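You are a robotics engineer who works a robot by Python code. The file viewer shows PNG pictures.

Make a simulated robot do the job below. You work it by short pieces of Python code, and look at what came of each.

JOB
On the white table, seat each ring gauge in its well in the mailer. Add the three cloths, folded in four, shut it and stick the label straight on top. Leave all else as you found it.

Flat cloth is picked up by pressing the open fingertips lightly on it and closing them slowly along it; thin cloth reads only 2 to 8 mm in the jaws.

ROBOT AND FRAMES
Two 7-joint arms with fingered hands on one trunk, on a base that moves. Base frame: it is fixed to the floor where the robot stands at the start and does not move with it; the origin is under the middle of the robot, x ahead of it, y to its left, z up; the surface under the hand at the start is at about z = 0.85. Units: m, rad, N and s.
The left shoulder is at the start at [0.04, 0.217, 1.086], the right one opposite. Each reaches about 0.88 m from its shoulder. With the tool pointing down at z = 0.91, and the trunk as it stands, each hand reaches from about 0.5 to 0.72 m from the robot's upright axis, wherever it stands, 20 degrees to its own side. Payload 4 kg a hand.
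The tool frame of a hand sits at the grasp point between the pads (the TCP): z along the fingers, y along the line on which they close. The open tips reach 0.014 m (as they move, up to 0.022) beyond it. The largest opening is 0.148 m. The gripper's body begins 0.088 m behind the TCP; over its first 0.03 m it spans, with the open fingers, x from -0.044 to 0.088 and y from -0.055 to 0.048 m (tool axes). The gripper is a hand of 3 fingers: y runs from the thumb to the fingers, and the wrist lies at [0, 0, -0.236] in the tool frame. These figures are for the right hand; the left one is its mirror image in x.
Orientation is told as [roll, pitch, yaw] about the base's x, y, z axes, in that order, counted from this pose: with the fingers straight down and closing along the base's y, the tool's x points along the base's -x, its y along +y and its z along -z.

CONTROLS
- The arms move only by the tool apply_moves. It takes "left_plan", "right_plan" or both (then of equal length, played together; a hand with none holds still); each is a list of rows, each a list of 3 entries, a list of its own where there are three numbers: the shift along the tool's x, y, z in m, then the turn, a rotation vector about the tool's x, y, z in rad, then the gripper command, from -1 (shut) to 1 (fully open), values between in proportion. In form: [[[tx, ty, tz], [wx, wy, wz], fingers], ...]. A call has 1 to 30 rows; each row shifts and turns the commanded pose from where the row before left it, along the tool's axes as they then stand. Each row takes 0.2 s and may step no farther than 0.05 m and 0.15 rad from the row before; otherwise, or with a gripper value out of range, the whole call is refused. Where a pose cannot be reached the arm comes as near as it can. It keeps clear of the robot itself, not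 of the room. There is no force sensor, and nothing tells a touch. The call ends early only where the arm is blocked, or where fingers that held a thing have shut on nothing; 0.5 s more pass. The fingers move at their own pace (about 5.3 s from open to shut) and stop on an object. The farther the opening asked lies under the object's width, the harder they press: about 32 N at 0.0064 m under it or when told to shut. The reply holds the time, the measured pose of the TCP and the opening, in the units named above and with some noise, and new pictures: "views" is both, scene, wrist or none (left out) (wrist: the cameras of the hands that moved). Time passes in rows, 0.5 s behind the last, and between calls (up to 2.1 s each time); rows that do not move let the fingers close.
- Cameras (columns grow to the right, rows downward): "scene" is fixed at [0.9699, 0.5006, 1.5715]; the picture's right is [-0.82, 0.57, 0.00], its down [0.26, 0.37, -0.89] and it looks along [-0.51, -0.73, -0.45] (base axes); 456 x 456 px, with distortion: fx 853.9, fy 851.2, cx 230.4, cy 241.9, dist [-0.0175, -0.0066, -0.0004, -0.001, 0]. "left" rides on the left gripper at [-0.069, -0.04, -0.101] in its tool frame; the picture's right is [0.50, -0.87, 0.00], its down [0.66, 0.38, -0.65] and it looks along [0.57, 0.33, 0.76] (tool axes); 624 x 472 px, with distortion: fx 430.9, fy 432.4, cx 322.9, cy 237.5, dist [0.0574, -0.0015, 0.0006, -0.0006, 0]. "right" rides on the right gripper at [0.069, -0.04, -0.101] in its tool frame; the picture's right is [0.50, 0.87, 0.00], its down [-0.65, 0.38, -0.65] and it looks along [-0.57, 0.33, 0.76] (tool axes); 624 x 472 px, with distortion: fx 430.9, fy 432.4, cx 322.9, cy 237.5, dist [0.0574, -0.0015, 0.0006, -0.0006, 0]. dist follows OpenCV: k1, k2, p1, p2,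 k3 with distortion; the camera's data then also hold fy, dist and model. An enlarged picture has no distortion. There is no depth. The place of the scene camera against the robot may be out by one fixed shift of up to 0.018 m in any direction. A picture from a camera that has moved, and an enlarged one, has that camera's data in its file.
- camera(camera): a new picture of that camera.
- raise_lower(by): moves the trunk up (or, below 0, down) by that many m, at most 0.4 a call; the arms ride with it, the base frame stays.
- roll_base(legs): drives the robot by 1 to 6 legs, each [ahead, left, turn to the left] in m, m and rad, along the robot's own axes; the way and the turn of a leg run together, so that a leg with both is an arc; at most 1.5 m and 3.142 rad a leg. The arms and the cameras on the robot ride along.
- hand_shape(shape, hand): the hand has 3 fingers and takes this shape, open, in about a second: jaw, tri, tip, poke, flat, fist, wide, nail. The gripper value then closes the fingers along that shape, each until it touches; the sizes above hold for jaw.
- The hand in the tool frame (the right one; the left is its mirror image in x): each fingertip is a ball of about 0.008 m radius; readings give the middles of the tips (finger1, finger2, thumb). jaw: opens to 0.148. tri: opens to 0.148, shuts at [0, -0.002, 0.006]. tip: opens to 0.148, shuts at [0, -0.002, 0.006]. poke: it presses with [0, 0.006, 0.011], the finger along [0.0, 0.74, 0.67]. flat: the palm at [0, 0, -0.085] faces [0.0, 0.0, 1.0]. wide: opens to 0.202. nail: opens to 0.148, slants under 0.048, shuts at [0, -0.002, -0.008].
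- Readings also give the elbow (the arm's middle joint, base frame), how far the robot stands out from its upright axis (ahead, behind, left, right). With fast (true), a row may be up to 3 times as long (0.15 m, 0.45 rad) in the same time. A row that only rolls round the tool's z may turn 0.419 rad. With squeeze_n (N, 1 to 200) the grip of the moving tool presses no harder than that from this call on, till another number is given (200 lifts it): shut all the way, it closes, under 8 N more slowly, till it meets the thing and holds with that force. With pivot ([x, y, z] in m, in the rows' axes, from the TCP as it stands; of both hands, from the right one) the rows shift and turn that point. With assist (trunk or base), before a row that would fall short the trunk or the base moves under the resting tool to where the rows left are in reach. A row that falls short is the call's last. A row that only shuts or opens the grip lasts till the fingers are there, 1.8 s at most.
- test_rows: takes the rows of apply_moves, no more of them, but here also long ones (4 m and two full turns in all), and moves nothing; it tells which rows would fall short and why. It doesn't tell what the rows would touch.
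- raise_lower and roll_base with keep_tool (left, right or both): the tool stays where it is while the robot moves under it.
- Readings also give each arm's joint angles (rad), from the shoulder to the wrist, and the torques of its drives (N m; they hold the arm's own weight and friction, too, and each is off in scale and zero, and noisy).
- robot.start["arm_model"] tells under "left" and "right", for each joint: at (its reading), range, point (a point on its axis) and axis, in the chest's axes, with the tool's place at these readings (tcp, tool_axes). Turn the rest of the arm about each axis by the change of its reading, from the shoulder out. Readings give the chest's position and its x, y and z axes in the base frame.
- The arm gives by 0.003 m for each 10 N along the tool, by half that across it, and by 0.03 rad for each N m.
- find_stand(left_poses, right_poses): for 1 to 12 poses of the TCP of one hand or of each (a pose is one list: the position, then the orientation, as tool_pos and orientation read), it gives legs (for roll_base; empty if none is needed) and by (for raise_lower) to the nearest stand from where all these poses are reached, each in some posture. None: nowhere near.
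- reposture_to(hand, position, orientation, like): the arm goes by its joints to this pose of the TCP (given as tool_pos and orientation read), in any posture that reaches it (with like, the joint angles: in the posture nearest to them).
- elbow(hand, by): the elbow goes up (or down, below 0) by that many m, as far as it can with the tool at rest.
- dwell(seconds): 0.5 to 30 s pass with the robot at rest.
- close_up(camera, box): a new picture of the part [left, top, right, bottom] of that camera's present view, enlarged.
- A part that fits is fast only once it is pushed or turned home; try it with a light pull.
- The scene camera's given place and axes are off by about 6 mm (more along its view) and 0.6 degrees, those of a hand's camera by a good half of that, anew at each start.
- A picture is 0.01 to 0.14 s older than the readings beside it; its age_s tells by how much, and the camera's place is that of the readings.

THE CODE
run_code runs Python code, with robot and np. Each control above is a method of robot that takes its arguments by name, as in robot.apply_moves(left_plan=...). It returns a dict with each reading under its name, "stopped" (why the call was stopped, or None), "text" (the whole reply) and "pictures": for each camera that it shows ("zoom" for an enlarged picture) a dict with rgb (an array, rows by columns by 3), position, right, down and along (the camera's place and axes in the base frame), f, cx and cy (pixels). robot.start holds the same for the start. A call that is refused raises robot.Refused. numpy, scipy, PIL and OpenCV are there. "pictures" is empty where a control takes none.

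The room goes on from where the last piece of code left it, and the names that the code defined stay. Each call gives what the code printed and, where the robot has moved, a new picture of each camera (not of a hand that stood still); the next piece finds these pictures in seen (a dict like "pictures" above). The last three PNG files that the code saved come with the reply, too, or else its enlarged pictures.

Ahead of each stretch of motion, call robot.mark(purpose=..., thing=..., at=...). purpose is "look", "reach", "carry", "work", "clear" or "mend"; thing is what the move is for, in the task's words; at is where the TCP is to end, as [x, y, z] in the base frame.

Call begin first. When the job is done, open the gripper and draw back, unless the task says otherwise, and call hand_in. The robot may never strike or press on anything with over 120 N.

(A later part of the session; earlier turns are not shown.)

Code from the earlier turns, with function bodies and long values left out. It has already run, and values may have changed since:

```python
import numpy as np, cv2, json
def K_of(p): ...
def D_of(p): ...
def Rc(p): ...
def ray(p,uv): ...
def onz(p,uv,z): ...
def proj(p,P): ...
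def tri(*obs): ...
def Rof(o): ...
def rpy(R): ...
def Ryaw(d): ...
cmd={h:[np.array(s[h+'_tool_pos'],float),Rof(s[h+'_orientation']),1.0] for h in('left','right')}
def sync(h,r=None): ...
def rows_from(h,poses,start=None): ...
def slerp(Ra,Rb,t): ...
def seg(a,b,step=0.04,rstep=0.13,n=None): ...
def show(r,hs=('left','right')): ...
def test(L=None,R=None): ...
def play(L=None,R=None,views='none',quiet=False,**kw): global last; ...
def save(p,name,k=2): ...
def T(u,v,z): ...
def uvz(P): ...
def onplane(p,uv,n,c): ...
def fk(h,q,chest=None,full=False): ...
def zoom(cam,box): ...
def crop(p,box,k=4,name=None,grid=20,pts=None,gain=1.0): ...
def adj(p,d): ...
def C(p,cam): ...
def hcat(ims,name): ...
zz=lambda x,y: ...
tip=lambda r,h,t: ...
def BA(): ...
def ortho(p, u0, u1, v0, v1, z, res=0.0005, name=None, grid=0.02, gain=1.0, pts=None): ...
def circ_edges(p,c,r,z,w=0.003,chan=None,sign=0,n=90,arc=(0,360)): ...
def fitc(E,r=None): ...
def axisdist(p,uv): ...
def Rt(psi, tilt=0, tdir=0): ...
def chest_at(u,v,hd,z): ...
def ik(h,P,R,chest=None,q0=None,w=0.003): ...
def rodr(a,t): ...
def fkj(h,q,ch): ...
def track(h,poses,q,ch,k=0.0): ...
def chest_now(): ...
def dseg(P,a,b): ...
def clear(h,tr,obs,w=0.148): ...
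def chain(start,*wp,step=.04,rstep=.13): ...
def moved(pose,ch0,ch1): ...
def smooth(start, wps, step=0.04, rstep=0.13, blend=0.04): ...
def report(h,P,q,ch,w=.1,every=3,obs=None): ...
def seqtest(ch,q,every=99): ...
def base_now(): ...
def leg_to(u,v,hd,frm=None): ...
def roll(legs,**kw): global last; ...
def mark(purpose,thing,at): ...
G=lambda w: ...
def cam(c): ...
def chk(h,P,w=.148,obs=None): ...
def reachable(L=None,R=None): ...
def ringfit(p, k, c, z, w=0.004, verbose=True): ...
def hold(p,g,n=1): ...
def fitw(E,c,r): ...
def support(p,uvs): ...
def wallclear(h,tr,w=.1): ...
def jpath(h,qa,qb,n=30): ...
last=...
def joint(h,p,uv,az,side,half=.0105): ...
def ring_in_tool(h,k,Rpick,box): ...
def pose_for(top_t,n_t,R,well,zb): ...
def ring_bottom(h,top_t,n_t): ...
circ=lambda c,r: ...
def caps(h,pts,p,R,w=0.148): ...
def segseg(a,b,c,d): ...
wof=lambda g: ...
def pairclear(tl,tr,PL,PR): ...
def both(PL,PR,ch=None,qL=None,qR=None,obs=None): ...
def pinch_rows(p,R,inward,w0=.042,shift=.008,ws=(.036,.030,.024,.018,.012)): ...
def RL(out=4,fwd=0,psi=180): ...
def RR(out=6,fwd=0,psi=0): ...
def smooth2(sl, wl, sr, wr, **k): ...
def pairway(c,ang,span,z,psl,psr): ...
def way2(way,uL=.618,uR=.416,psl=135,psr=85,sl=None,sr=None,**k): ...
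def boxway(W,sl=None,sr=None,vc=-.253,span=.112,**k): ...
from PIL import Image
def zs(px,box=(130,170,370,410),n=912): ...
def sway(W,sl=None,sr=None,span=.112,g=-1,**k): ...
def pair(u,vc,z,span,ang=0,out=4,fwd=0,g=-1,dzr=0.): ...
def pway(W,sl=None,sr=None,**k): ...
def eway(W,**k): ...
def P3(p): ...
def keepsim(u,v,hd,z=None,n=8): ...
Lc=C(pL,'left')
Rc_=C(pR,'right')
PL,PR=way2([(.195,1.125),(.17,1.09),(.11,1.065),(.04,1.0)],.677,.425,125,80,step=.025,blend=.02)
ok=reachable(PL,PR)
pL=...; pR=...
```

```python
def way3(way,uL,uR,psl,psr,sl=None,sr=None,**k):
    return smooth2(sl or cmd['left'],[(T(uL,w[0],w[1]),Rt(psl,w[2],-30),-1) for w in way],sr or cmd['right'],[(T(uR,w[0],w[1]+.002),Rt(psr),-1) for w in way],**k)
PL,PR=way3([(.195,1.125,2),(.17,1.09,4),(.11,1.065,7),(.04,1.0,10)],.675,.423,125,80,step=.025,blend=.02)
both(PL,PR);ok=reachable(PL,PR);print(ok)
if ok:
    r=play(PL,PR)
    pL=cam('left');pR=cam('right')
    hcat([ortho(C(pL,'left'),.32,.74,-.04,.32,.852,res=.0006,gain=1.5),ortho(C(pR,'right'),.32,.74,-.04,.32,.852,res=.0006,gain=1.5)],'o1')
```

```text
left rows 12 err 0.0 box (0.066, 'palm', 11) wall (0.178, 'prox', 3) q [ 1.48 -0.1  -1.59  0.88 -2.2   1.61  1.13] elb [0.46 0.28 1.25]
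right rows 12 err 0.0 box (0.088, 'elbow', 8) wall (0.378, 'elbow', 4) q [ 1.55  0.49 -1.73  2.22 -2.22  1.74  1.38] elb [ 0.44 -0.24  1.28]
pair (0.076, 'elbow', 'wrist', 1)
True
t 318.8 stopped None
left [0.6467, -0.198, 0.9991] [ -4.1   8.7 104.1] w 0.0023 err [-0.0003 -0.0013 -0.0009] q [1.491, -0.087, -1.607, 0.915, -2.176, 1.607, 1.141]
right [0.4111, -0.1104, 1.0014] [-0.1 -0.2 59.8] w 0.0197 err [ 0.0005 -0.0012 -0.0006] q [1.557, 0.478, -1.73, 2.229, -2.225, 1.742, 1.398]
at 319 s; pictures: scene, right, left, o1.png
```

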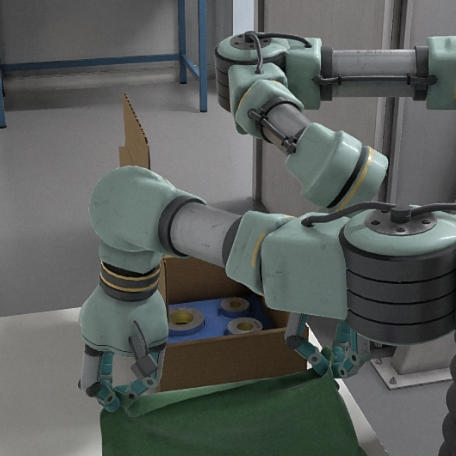

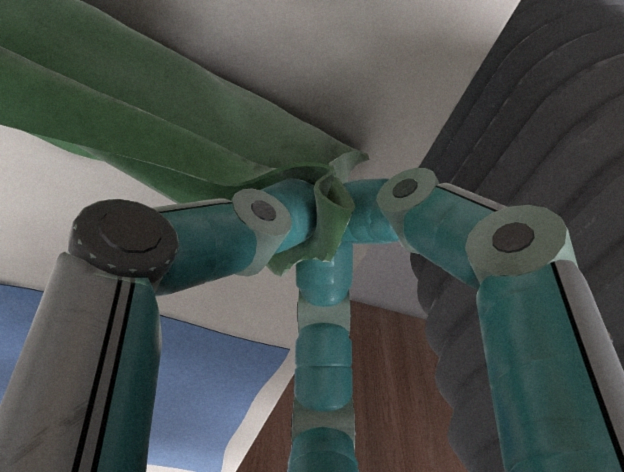

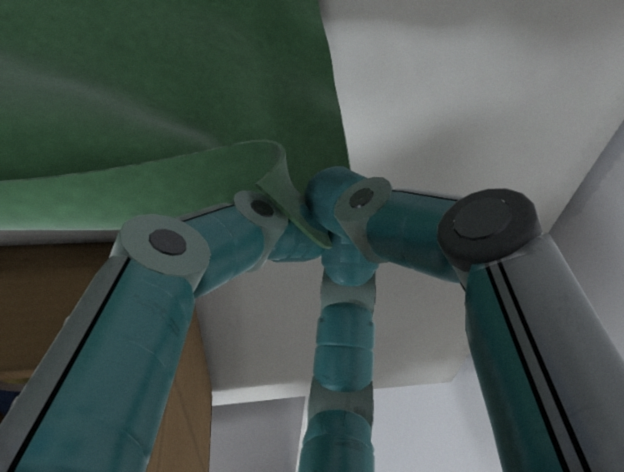

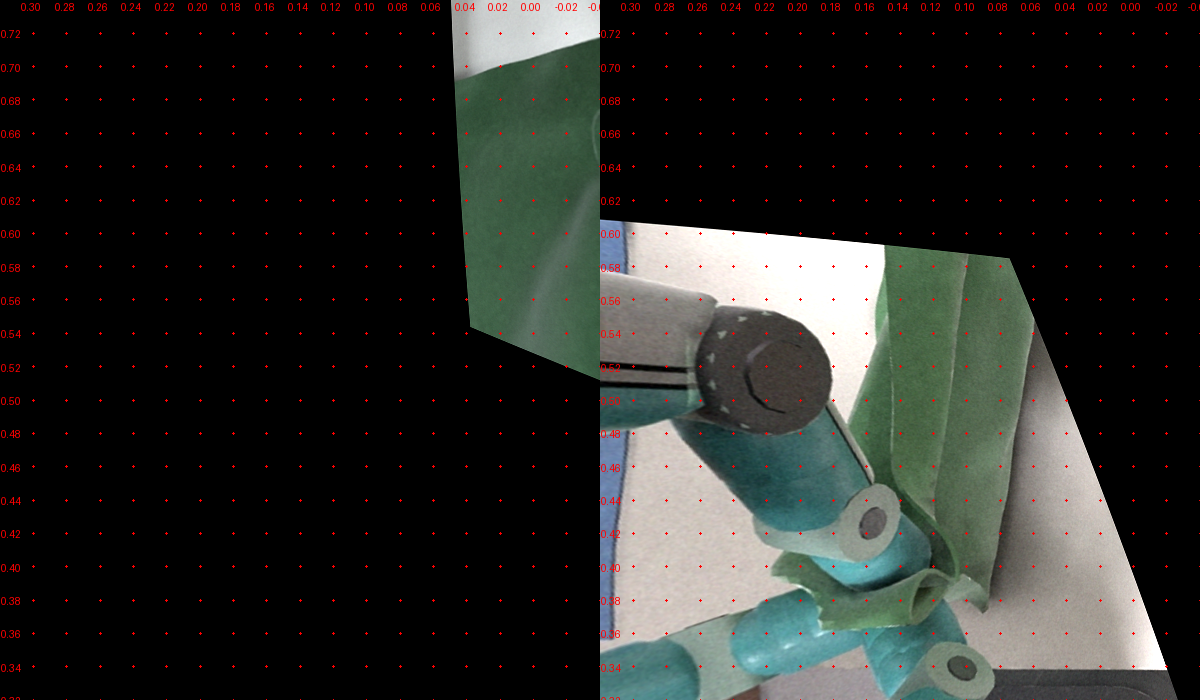

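```python
PL,PR=way3([(.04,.965,10),(.075,.925,8),(.115,.905,5)],.675,.423,125,80,step=.025,blend=.02)
both(PL,PR);ok=reachable(PL,PR);print(ok)
if ok:
    r=play(PL,PR,views='wrist')
    pL=r['pictures']['left'];pR=r['pictures']['right']
    hcat([ortho(C(pL,'left'),.32,.74,-.04,.32,.852,res=.0006,gain=1.5),ortho(C(pR,'right'),.32,.74,-.04,.32,.852,res=.0006,gain=1.5)],'o1')
```

```text
left rows 7 err 0.0 box (0.066, 'palm', 0) wall (0.179, 'prox', 6) q [ 1.34  0.01 -1.65  0.85 -2.17  1.52  1.04] elb [0.46 0.31 1.2 ]
right rows 7 err 0.0 box (0.07, 'elbow', 6) wall (0.389, 'elbow', 6) q [ 1.36  0.25 -1.82  1.99 -2.39  1.66  1.47] elb [ 0.46 -0.16  1.2 ]
pair (0.084, 'fore1', 'wrist', 6)
True
t 321.1 stopped None
left [0.6734, -0.1264, 0.9039] [ -2.    4.6 104.5] w 0.002 err [ 0.0004 -0.0001 -0.0011] q [1.347, 0.017, -1.653, 0.88, -2.169, 1.52, 1.054]
right [0.4375, -0.0382, 0.9062] [-0.1  0.1 59.8] w 0.0197 err [ 0.0009  0.0007 -0.0008] q [1.358, 0.246, -1.817, 1.997, -2.398, 1.672, 1.477]
at 321 s; pictures: scene, right, left, o1.png
```

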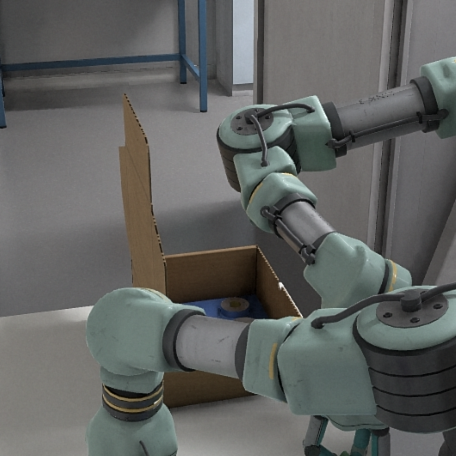

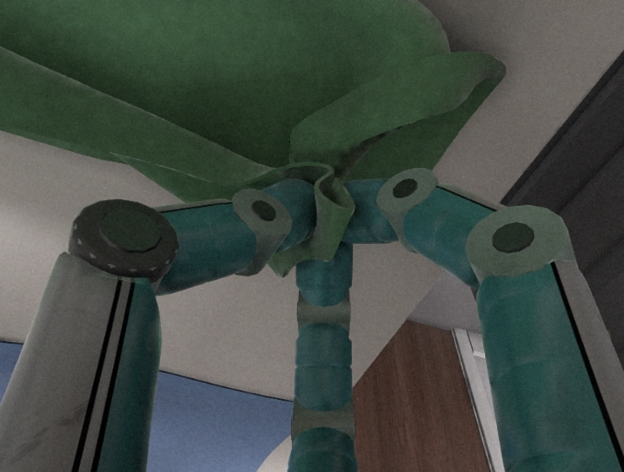

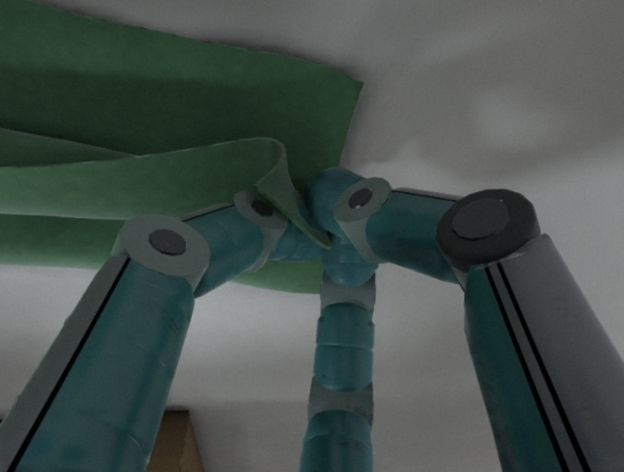

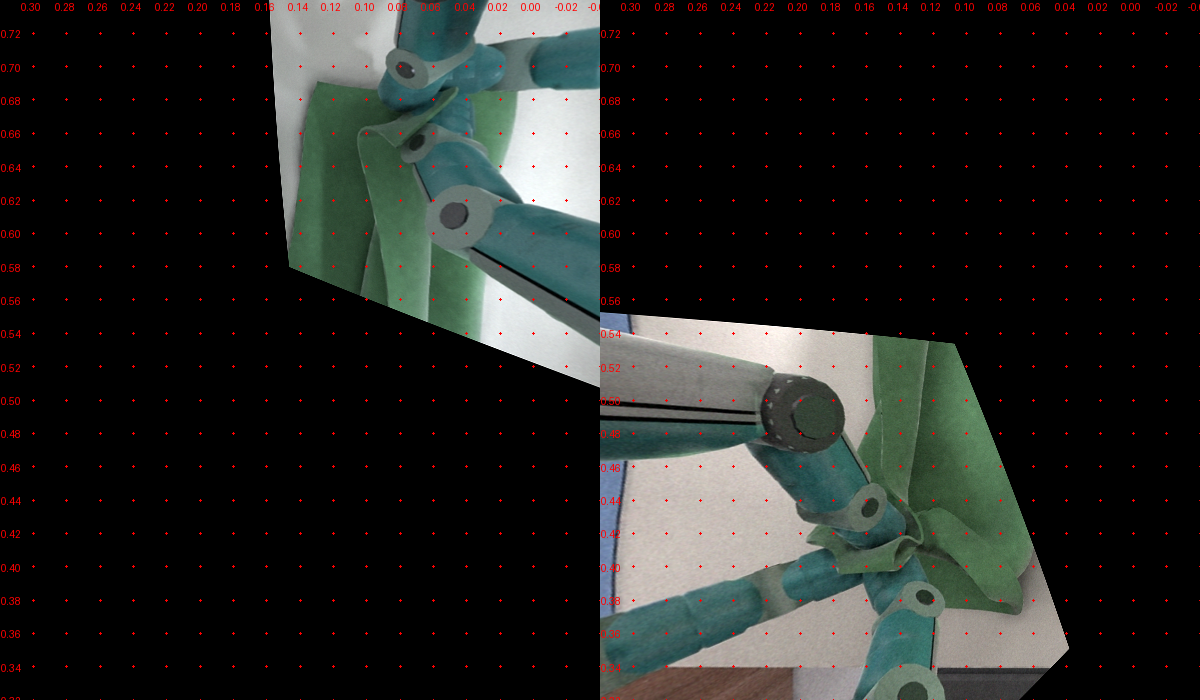

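```python
PL,PR=smooth2(cmd['left'],[(T(.672,.112,.885),Rt(125,3,-30),-1),(T(.672,.108,.868),Rt(125,2,-30),-1)],cmd['right'],[(T(.418,.135,.887),Rt(80),-1),(T(.415,.144,.869),Rt(80),-1)],step=.02,blend=.01)
r=play(PL,PR,views='wrist')
hcat([crop(r['pictures']['left'],(0,0,624,472),1,gain=1.8,grid=0),crop(r['pictures']['right'],(0,0,624,472),1,gain=1.8,grid=0)],'h1')
g=G(.044)
mark('clear','green cloth',T(.45,.16,.98))
L0=hold(cmd['left'],g,2);R0=hold(cmd['right'],g,2)
PL,PR=smooth2(cmd['left'],[(T(.672,.108,.92),Rt(125),g),(T(.60,.17,.99),Rt(120),g)],cmd['right'],[(T(.415,.144,.92),Rt(78),g),(T(.42,.07,.99),Rt(45),g)],step=.035)
both(PL,PR)
r=play(L0+PL,R0+PR,views='wrist')
pL=r['pictures']['left'];pR=r['pictures']['right']
hcat([ortho(C(pL,'left'),.32,.74,-.04,.32,.854,res=.0006,gain=1.5),ortho(C(pR,'right'),.32,.74,-.04,.32,.854,res=.0006,gain=1.5)],'o1')
```

```text
t 322.3 stopped None
left [0.6676, -0.1323, 0.867] [ -0.6   1.7 104.5] w 0.0017 err [-0.0001 -0.0005 -0.001 ] q [1.286, -0.098, -1.667, 0.63, -2.133, 1.508, 0.923]
right [0.4416, -0.0097, 0.8695] [-0.3  0.  59.7] w 0.0194 err [ 0.0024 -0.0008  0.0005] q [1.281, 0.161, -1.848, 1.894, -2.454, 1.641, 1.499]
left rows 7 err 0.0001 box (0.12, 'wrist', 0) wall (0.179, 'prox', 0) q [ 1.51  0.27 -1.68  1.42 -2.14  1.74  1.14] elb [0.46 0.41 1.26]
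right rows 7 err 0.0 box (0.068, 'elbow', 2) wall (0.387, 'elbow', 2) q [ 1.42  0.4  -1.61  2.17 -2.36  1.9   1.95] elb [ 0.45 -0.21  1.23]
pair (0.026, 'elbow', 'wrist', 0)
t 326.1 stopped None
left [0.6223, -0.0479, 0.989] [ 0.  -0.1 99.7] w 0.0441 err [ 0.0006  0.0008 -0.001 ] q [1.499, 0.283, -1.649, 1.447, -2.178, 1.763, 1.145]
right [0.4195, -0.079, 0.9893] [ 0.  -0.2 24.6] w 0.0435 err [ 0.0013  0.0011 -0.0007] q [1.417, 0.394, -1.611, 2.18, -2.367, 1.909, 1.963]
at 326 s; pictures: scene, right, left, h1.png, o1.png
```

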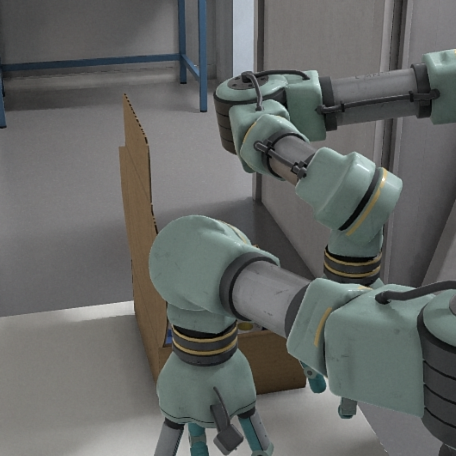

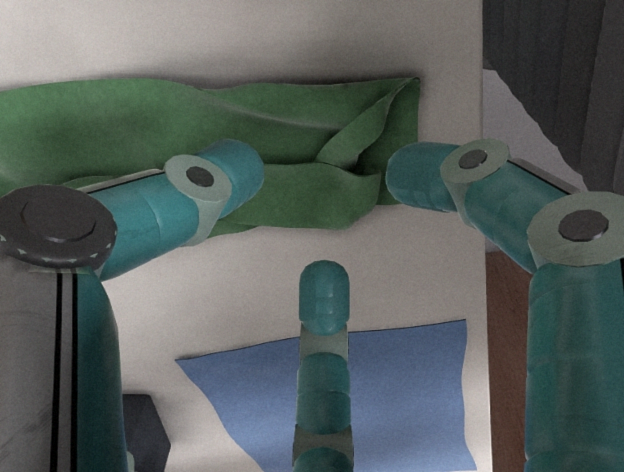

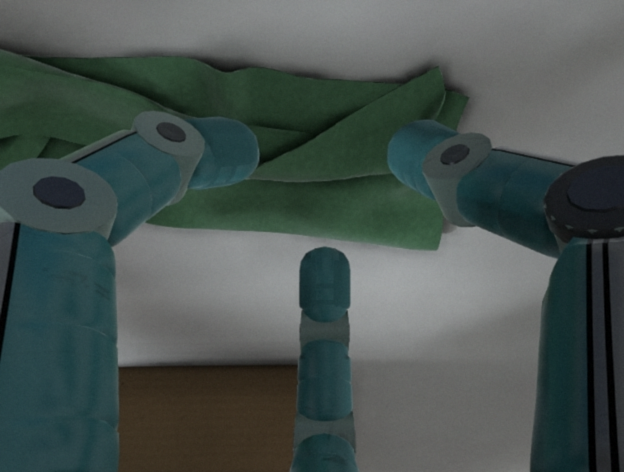

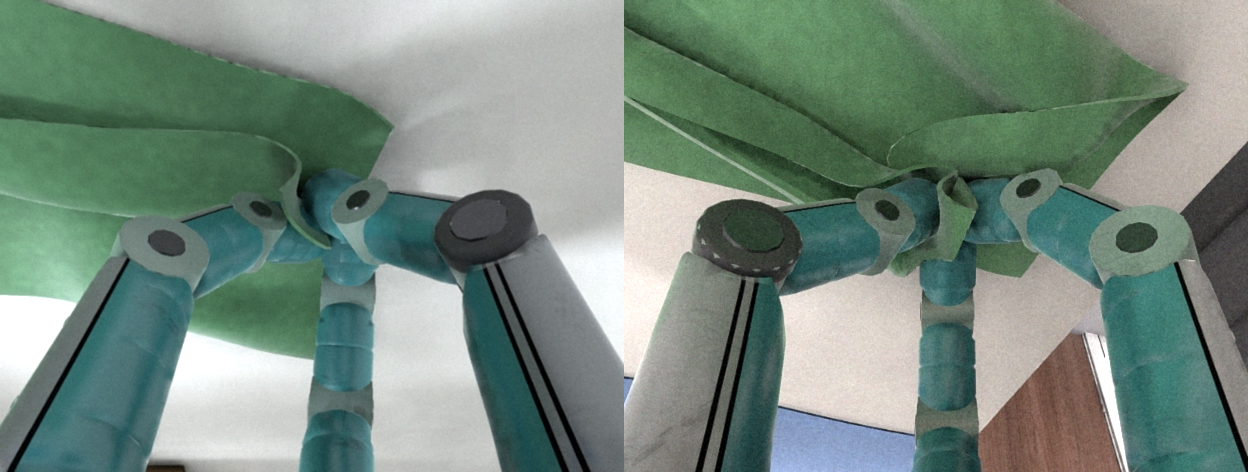

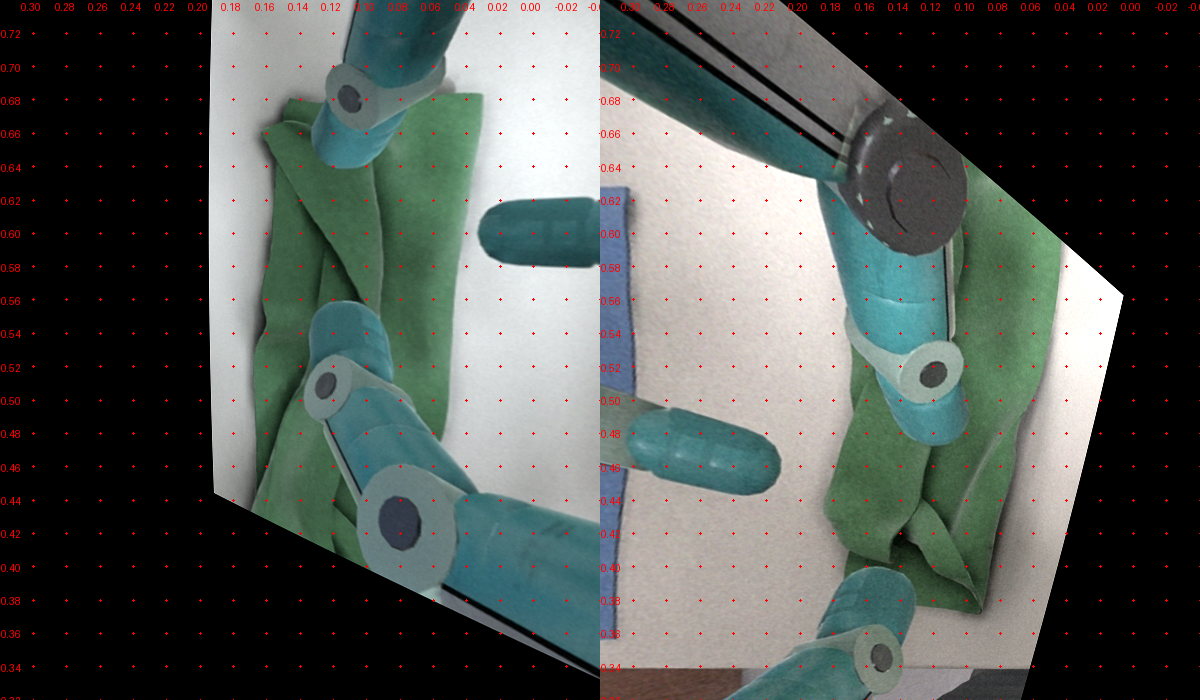

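```python
zr=zoom('right',[240,55,460,245]);Image.fromarray(np.clip(zr['rgb']*2.0,0,255).astype(np.uint8)).resize((1100,950)).save('z1.png')
zl=zoom('left',[240,40,490,260]);Image.fromarray(np.clip(zl['rgb']*2.6,0,255).astype(np.uint8)).resize((1100,968)).save('z2.png')
zl2=zoom('left',[0,30,270,240]);Image.fromarray(np.clip(zl2['rgb']*2.6,0,255).astype(np.uint8)).resize((1080,840)).save('z3.png')
```

```text
at 326 s; pictures: z1.png, z2.png, z3.png
```

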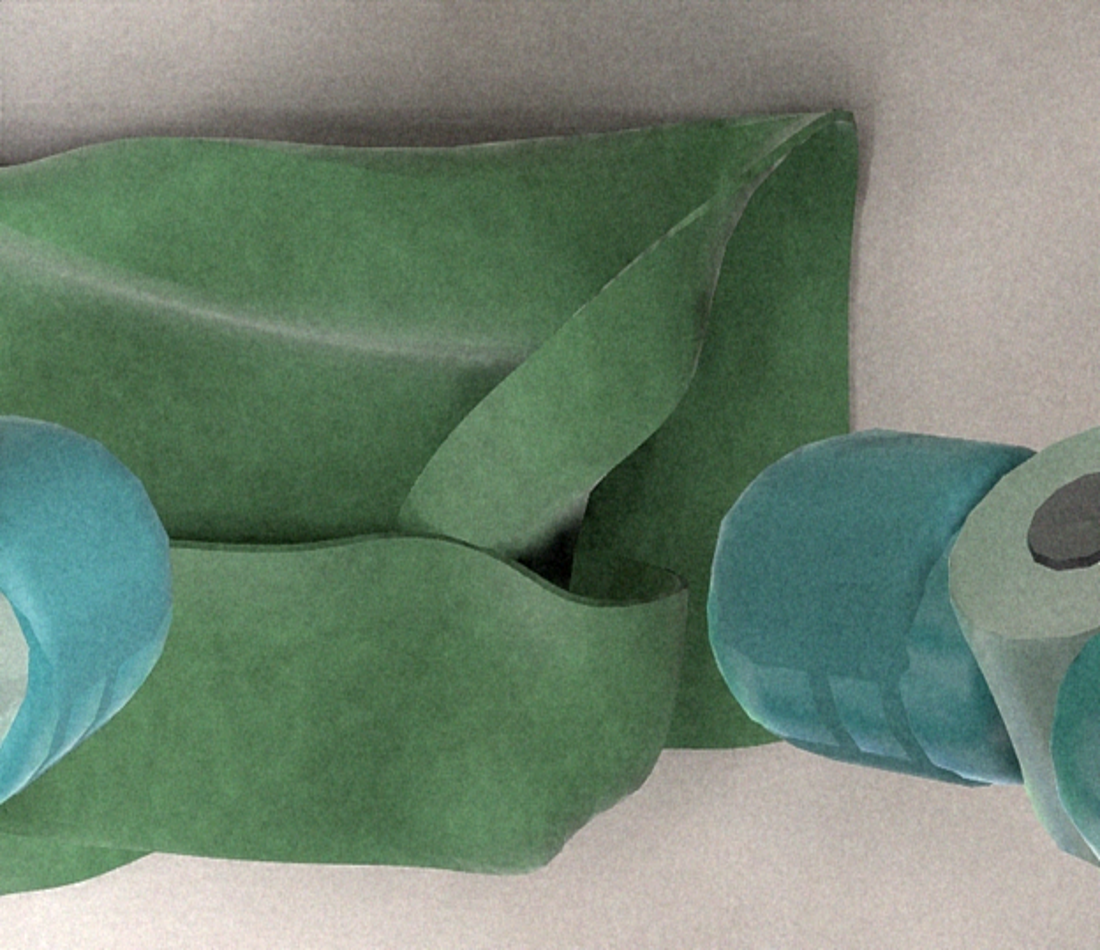

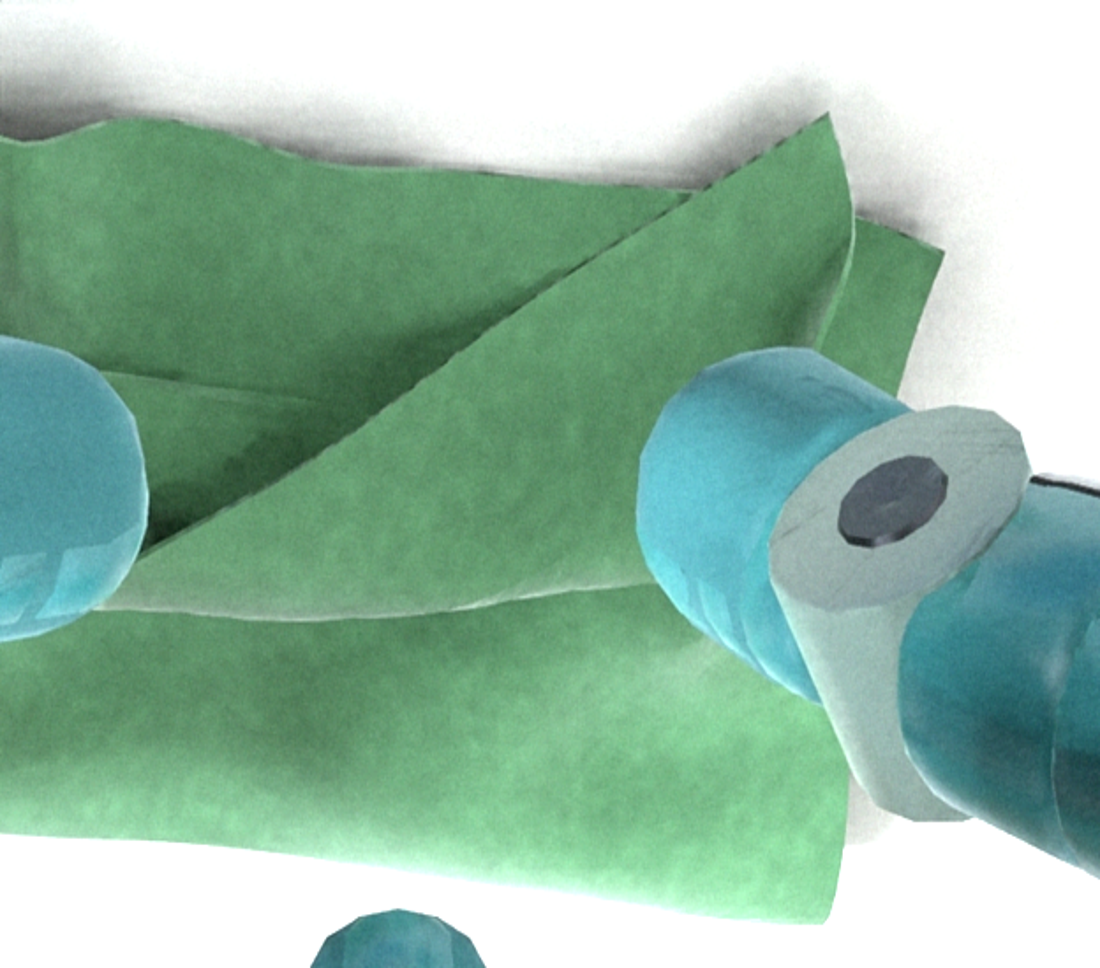

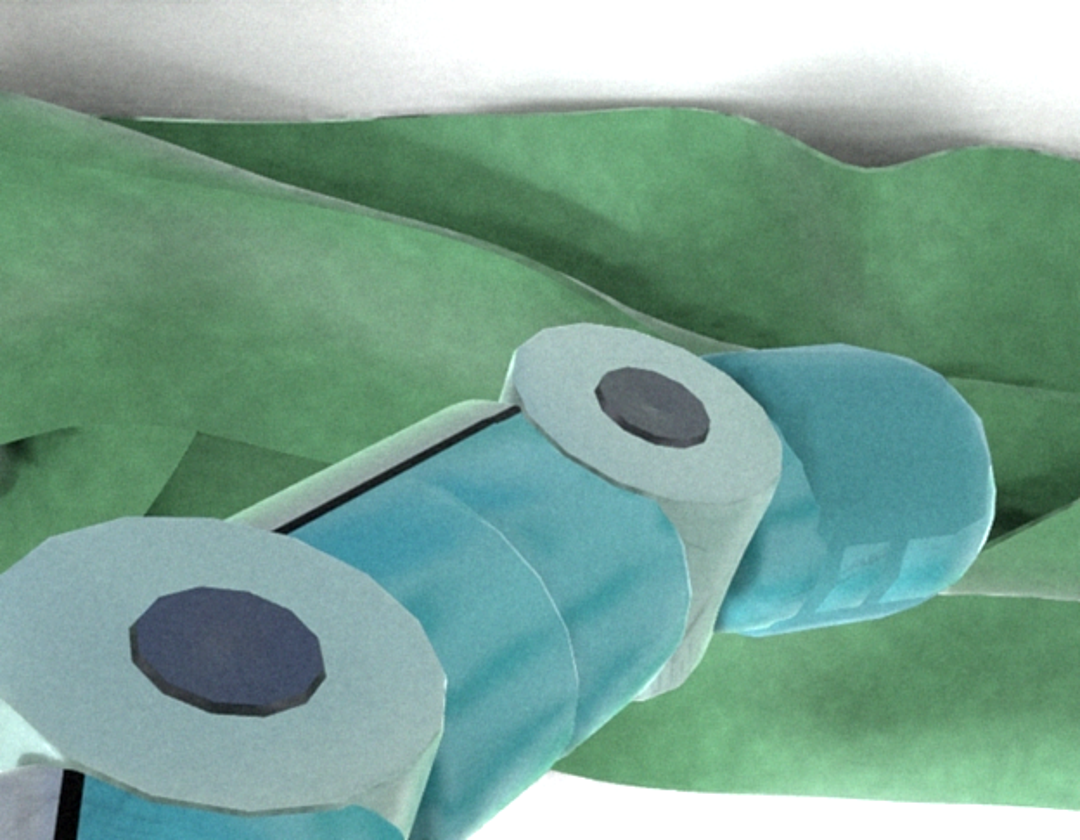

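```python
g=G(.038)
tl=(T(.642,.115,.864),Rt(120),g);tr_=(T(.44,.152,.864),Rt(60),g)
PL,PR=smooth2(cmd['left'],[(T(.642,.115,.90),Rt(120),g),tl],cmd['right'],[(T(.44,.152,.90),Rt(60),g),tr_],step=.03,blend=.02)
both(PL,PR)
mark('mend','green cloth',tl[0])
r=play(PL+hold(tl,-1,3),PR+hold(tr_,-1,3))
PL,PR=smooth2(cmd['left'],[(T(.64,.10,.895),Rt(120,4,-30),-1),(T(.625,.03,.885),Rt(120,8,-30),-1)],cmd['right'],[(T(.445,.135,.90),Rt(60),-1),(T(.455,.035,.885),Rt(60),-1)],step=.03,blend=.02)
both(PL,PR);ok=reachable(PL,PR)
if ok: r=play(PL,PR)
```

```text
left rows 7 err 0.0 box (0.115, 'wrist', 5) wall (0.206, 'prox', 6) q [ 1.27 -0.02 -1.67  0.83 -2.19  1.55  0.95] elb [0.45 0.3  1.18]
right rows 7 err 0.0 box (0.072, 'elbow', 2) wall (0.391, 'elbow', 3) q [ 1.23  0.16 -1.78  1.78 -2.47  1.68  1.71] elb [ 0.45 -0.12  1.16]
pair (0.036, 'fore1', 'wrist', 6)
t 330.6 stopped None
left [0.6428, -0.1155, 0.8656] [-0.1 -0.1 99.6] w 0.0107 err [ 0.0008 -0.0006  0.0016] q [1.285, -0.01, -1.679, 0.86, -2.187, 1.555, 0.97]
right [0.4671, -0.0074, 0.8655] [ 0.  -0.1 39.8] w 0.0154 err [0.0017 0.0027 0.0015] q [1.23, 0.148, -1.772, 1.782, -2.475, 1.688, 1.714]
left rows 6 err 0.0 box (0.04, 'wrist', 5) wall (0.208, 'prox', 0) q [ 1.28 -0.1  -1.65  0.96 -2.29  1.48  1.21] elb [0.45 0.27 1.18]
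right rows 6 err 0.0 box (0.063, 'cam', 5) wall (0.393, 'prox', 5) q [ 1.29  0.48 -1.78  1.98 -2.44  1.64  1.6 ] elb [ 0.43 -0.23  1.19]
pair (0.036, 'wrist', 'wrist', 5)
t 333.1 stopped None
left [0.5971, -0.1883, 0.8846] [-4.   7.  99.3] w 0.0104 err [ 0.0005  0.0004 -0.0004] q [1.288, -0.082, -1.662, 1.007, -2.293, 1.48, 1.234]
right [0.4394, -0.1236, 0.8843] [ 0.1  0.  39.7] w 0.0151 err [ 0.0005  0.0014 -0.0007] q [1.285, 0.471, -1.773, 1.99, -2.445, 1.653, 1.609]
at 333 s; pictures: scene, right, left
```

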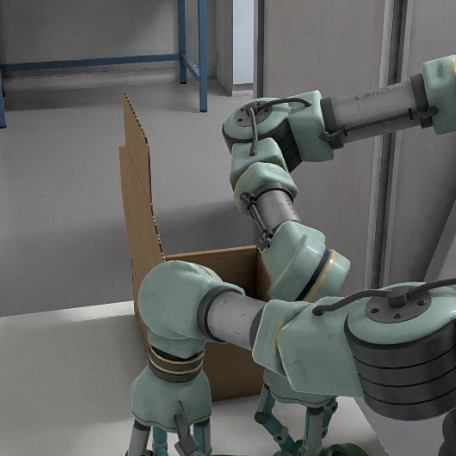

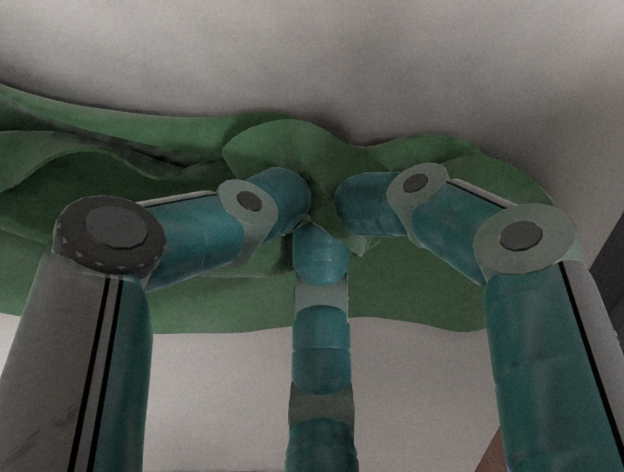

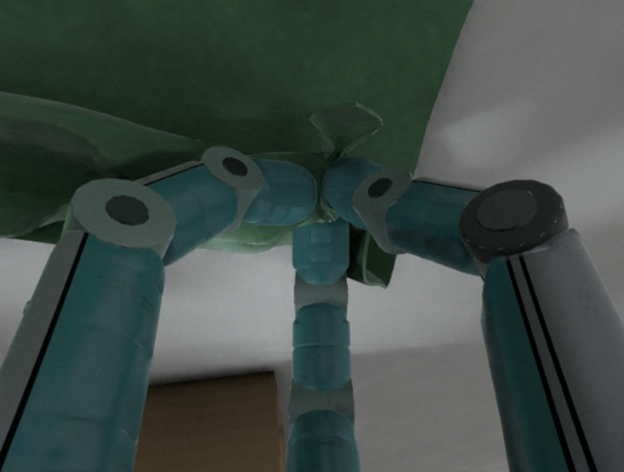

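```python
g=G(.042)
mark('reach','green cloth corners',T(.66,.13,.862))
L0=hold(cmd['left'],g,2);R0=hold(cmd['right'],g,2)
PL,PR=smooth2(cmd['left'],[(T(.628,.045,.935),Rt(122,6,-30),g),(T(.655,.135,.94),Rt(130,3,-30),g)],cmd['right'],[(T(.45,.05,.935),Rt(68),g),(T(.40,.14,.94),Rt(100),g)],step=.035)
both(PL,PR)
r=play(L0+PL,R0+PR,views='wrist')
pL=r['pictures']['left'];pR=r['pictures']['right']
hcat([ortho(C(pL,'left'),.54,.72,.0,.2,.852,res=.0003,gain=1.6,grid=.01),ortho(C(pR,'right'),.33,.51,.02,.22,.852,res=.0003,gain=1.6,grid=.01)],'o1')
```

```text
left rows 7 err 0.0 box (0.047, 'palm', 0) wall (0.201, 'prox', 6) q [ 1.4   0.1  -1.64  1.06 -2.19  1.63  1.17] elb [0.46 0.35 1.22]
right rows 7 err 0.0 box (0.063, 'elbow', 6) wall (0.38, 'elbow', 6) q [ 1.44  0.17 -1.82  2.05 -2.32  1.67  1.24] elb [ 0.46 -0.13  1.23]
pair (0.042, 'wrist', 'wrist', 0)
t 337.0 stopped None
left [0.6617, -0.0999, 0.9396] [ -0.9   3.  109.5] w 0.0423 err [ 0.0005  0.0007 -0.0004] q [1.405, 0.122, -1.642, 1.091, -2.187, 1.627, 1.194]
right [0.4247, -0.0055, 0.9393] [ 0.1 -0.2 79.5] w 0.0423 err [ 0.001   0.002  -0.0007] q [1.435, 0.162, -1.81, 2.049, -2.327, 1.682, 1.246]
at 337 s; pictures: scene, right, left, o1.png
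```

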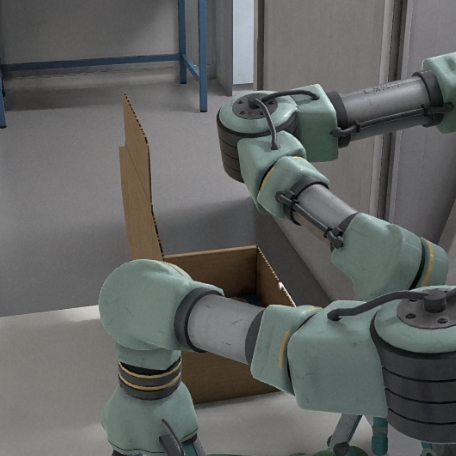

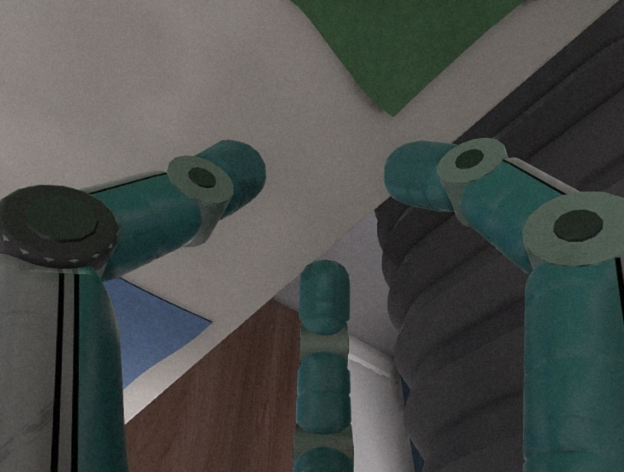

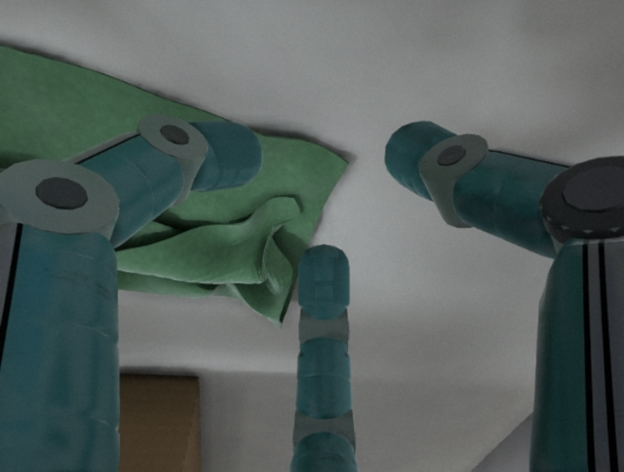

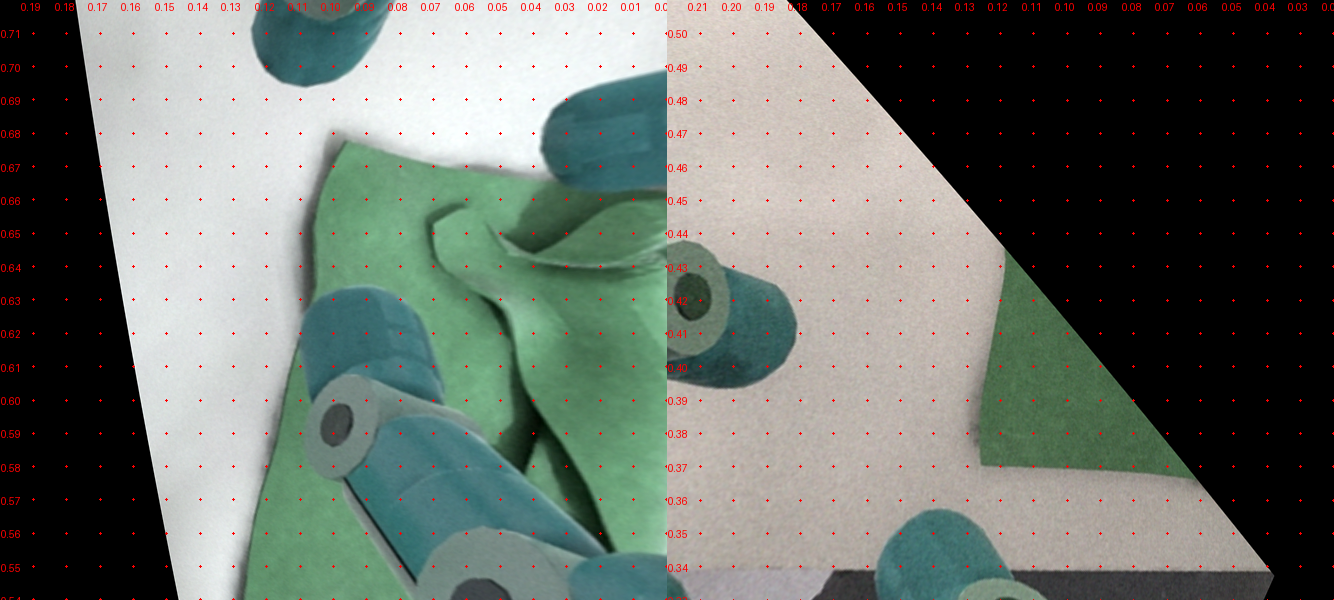

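```python
gl=G(.038);gr=G(.042)
tl=(T(.637,.104,.861),Rt(175),gl);tr_=(T(.388,.103,.861),Rt(100),gr)
PL,PR=smooth2(cmd['left'],[(T(.637,.104,.90),Rt(175),gl),tl],cmd['right'],[(T(.388,.103,.90),Rt(100),gr),tr_],step=.025,blend=.02)
both(PL,PR)
r=play(PL,PR,views='wrist');print(uvz(r['left_tool_pos']),uvz(r['right_tool_pos']),r['left_fingertips'],r['right_fingertips'])
```

```text
left rows 9 err 0.0 box (0.103, 'wrist', 7) wall (0.207, 'prox', 0) q [ 1.23 -0.04 -1.57  0.82 -2.32  1.61  1.9 ] elb [0.45 0.3  1.16]
right rows 9 err 0.0001 box (0.063, 'elbow', 0) wall (0.381, 'elbow', 0) q [ 1.29  0.26 -1.94  2.04 -2.49  1.57  1.26] elb [ 0.45 -0.16  1.18]
pair (0.089, 'elbow', 'wrist', 8)
t 339.4 stopped None
left [0.6337, -0.123, 0.8649] [  0.    0.3 154.6] w 0.0389 err [0.0002 0.0005 0.0039] q [1.243, -0.021, -1.581, 0.869, -2.311, 1.616, 1.916]
right [0.4005, -0.0361, 0.8651] [-0.2  0.  79.5] w 0.0432 err [0.0009 0.0019 0.0041] q [1.312, 0.241, -1.944, 2.049, -2.478, 1.574, 1.281]
[0.637  0.1045 0.8649] [0.3881 0.1051 0.8651] [[-0.0234, 0.013, 0.0049], [0.0228, 0.0112, 0.0054], [0.0004, -0.0274, 0.0063]] [[0.0254, 0.0138, 0.0043], [-0.0258, 0.0147, 0.0063], [0.0002, -0.0287, 0.006]]
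at 339 s; pictures: scene, right, left
```

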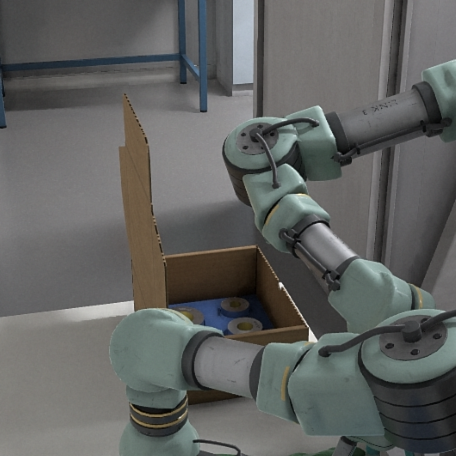

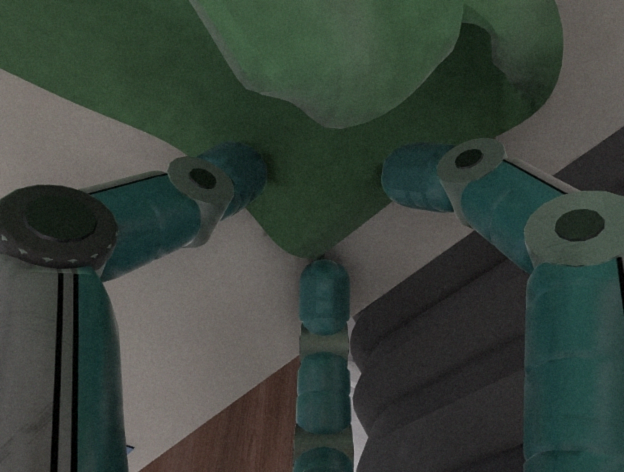

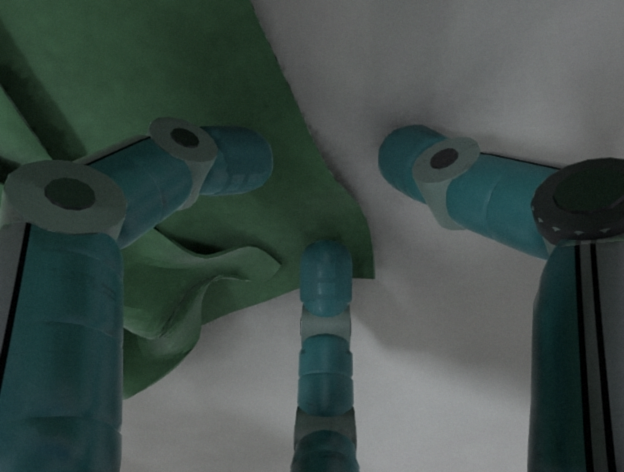

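```python
pR=seen['right'];Rc_=C(pR,'right')
for px in [(335,127),(245,92),(455,65)]:
    print(px,[P3(onz(Rc_,px,z)) for z in (.853,.865,.875,.885,.895)])
print([P3(np.array(last['right_tool_pos'])+cmd['right'][1]@np.array(t)) for t in last['right_fingertips']])
Image.fromarray(np.clip(pR['rgb']*2.2,0,255).astype(np.uint8)).resize((1248,944)).save('r0.png')
```

```text
(335, 127) [[0.402, 0.083, 0.853], [0.406, 0.078, 0.865], [0.409, 0.075, 0.875], [0.413, 0.071, 0.885], [0.416, 0.067, 0.895]]
(245, 92) [[0.427, 0.091, 0.853], [0.428, 0.085, 0.865], [0.429, 0.081, 0.875], [0.431, 0.077, 0.885], [0.432, 0.072, 0.895]]
(455, 65) [[0.39, 0.05, 0.853], [0.395, 0.049, 0.865], [0.399, 0.048, 0.875], [0.404, 0.048, 0.885], [0.408, 0.047, 0.895]]
[[0.379, 0.078, 0.861], [0.369, 0.128, 0.859], [0.416, 0.11, 0.859]]
at 339 s; pictures: r0.png
```

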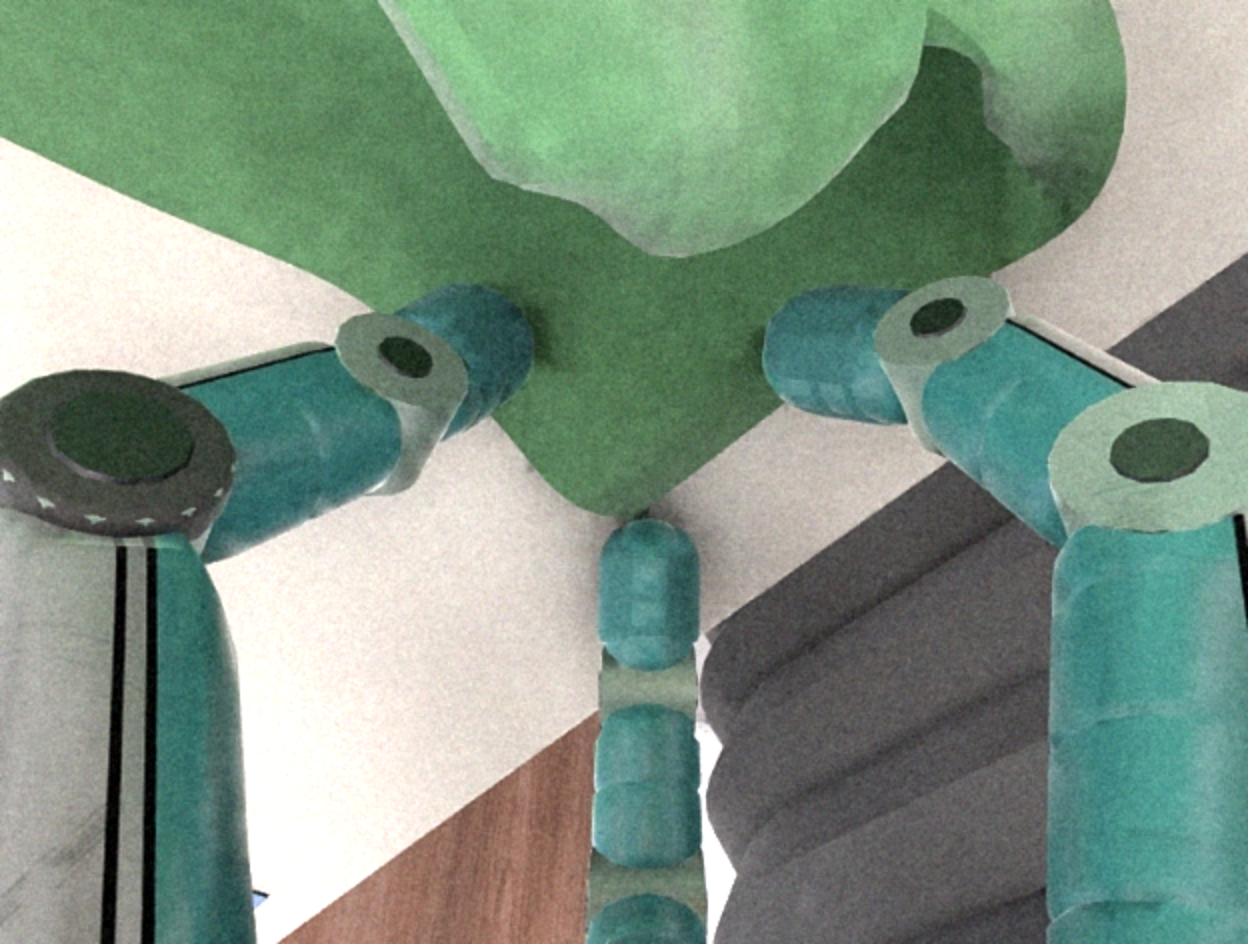

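```python
mark('work','green cloth corners',T(.623,.106,.861))
cl=(T(.623,.106,.861),Rt(175),-1);cr=(T(.403,.105,.861),Rt(100),-1)
r=play(seg(cmd['left'],cl,n=7)+hold(cl,-1,3),seg(cmd['right'],cr,n=7)+hold(cr,-1,3))
print(r['left_fingertips'],r['right_fingertips'])
mark('carry','green cloth',T(.64,.19,1.15))
PL,PR=smooth2(cmd['left'],[(T(.623,.12,.905),Rt(172),-1)],cmd['right'],[(T(.403,.12,.905),Rt(98),-1)],step=.02)
r=play(PL,PR,views='wrist')
hcat([crop(r['pictures']['left'],(0,0,624,472),1.2,gain=2,grid=0),crop(r['pictures']['right'],(0,0,624,472),1.2,gain=2,grid=0)],'h1')
```

```text
t 342.1 stopped None
left [0.621, -0.1153, 0.8639] [ -0.1   0.  154.6] w 0.0 err [-0.0001  0.0014  0.0029] q [1.222, 0.019, -1.557, 0.977, -2.37, 1.656, 1.963]
right [0.4169, -0.0382, 0.8649] [-0.2 -0.3 79.6] w 0.0052 err [0.0025 0.0031 0.0039] q [1.318, 0.243, -1.93, 1.998, -2.445, 1.552, 1.232]
[[-0.0003, 0.0097, 0.0032], [0.0092, -0.0017, 0.0039], [0.0002, -0.0042, 0.0047]] [[0.0062, 0.0051, 0.0054], [-0.0043, 0.0036, 0.006], [0.0002, -0.0116, 0.0052]]
t 343.5 stopped None
left [0.6262, -0.1026, 0.9043] [ -0.1  -0.1 151.7] w 0.0 err [ 0.0003  0.001  -0.0007] q [1.297, 0.091, -1.564, 1.117, -2.344, 1.728, 1.941]
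right [0.4213, -0.0251, 0.9042] [ 0.  -0.2 77.7] w 0.0061 err [ 0.0017  0.0022 -0.0008] q [1.381, 0.213, -1.871, 2.04, -2.388, 1.625, 1.271]
at 344 s; pictures: scene, right, left, h1.png
```

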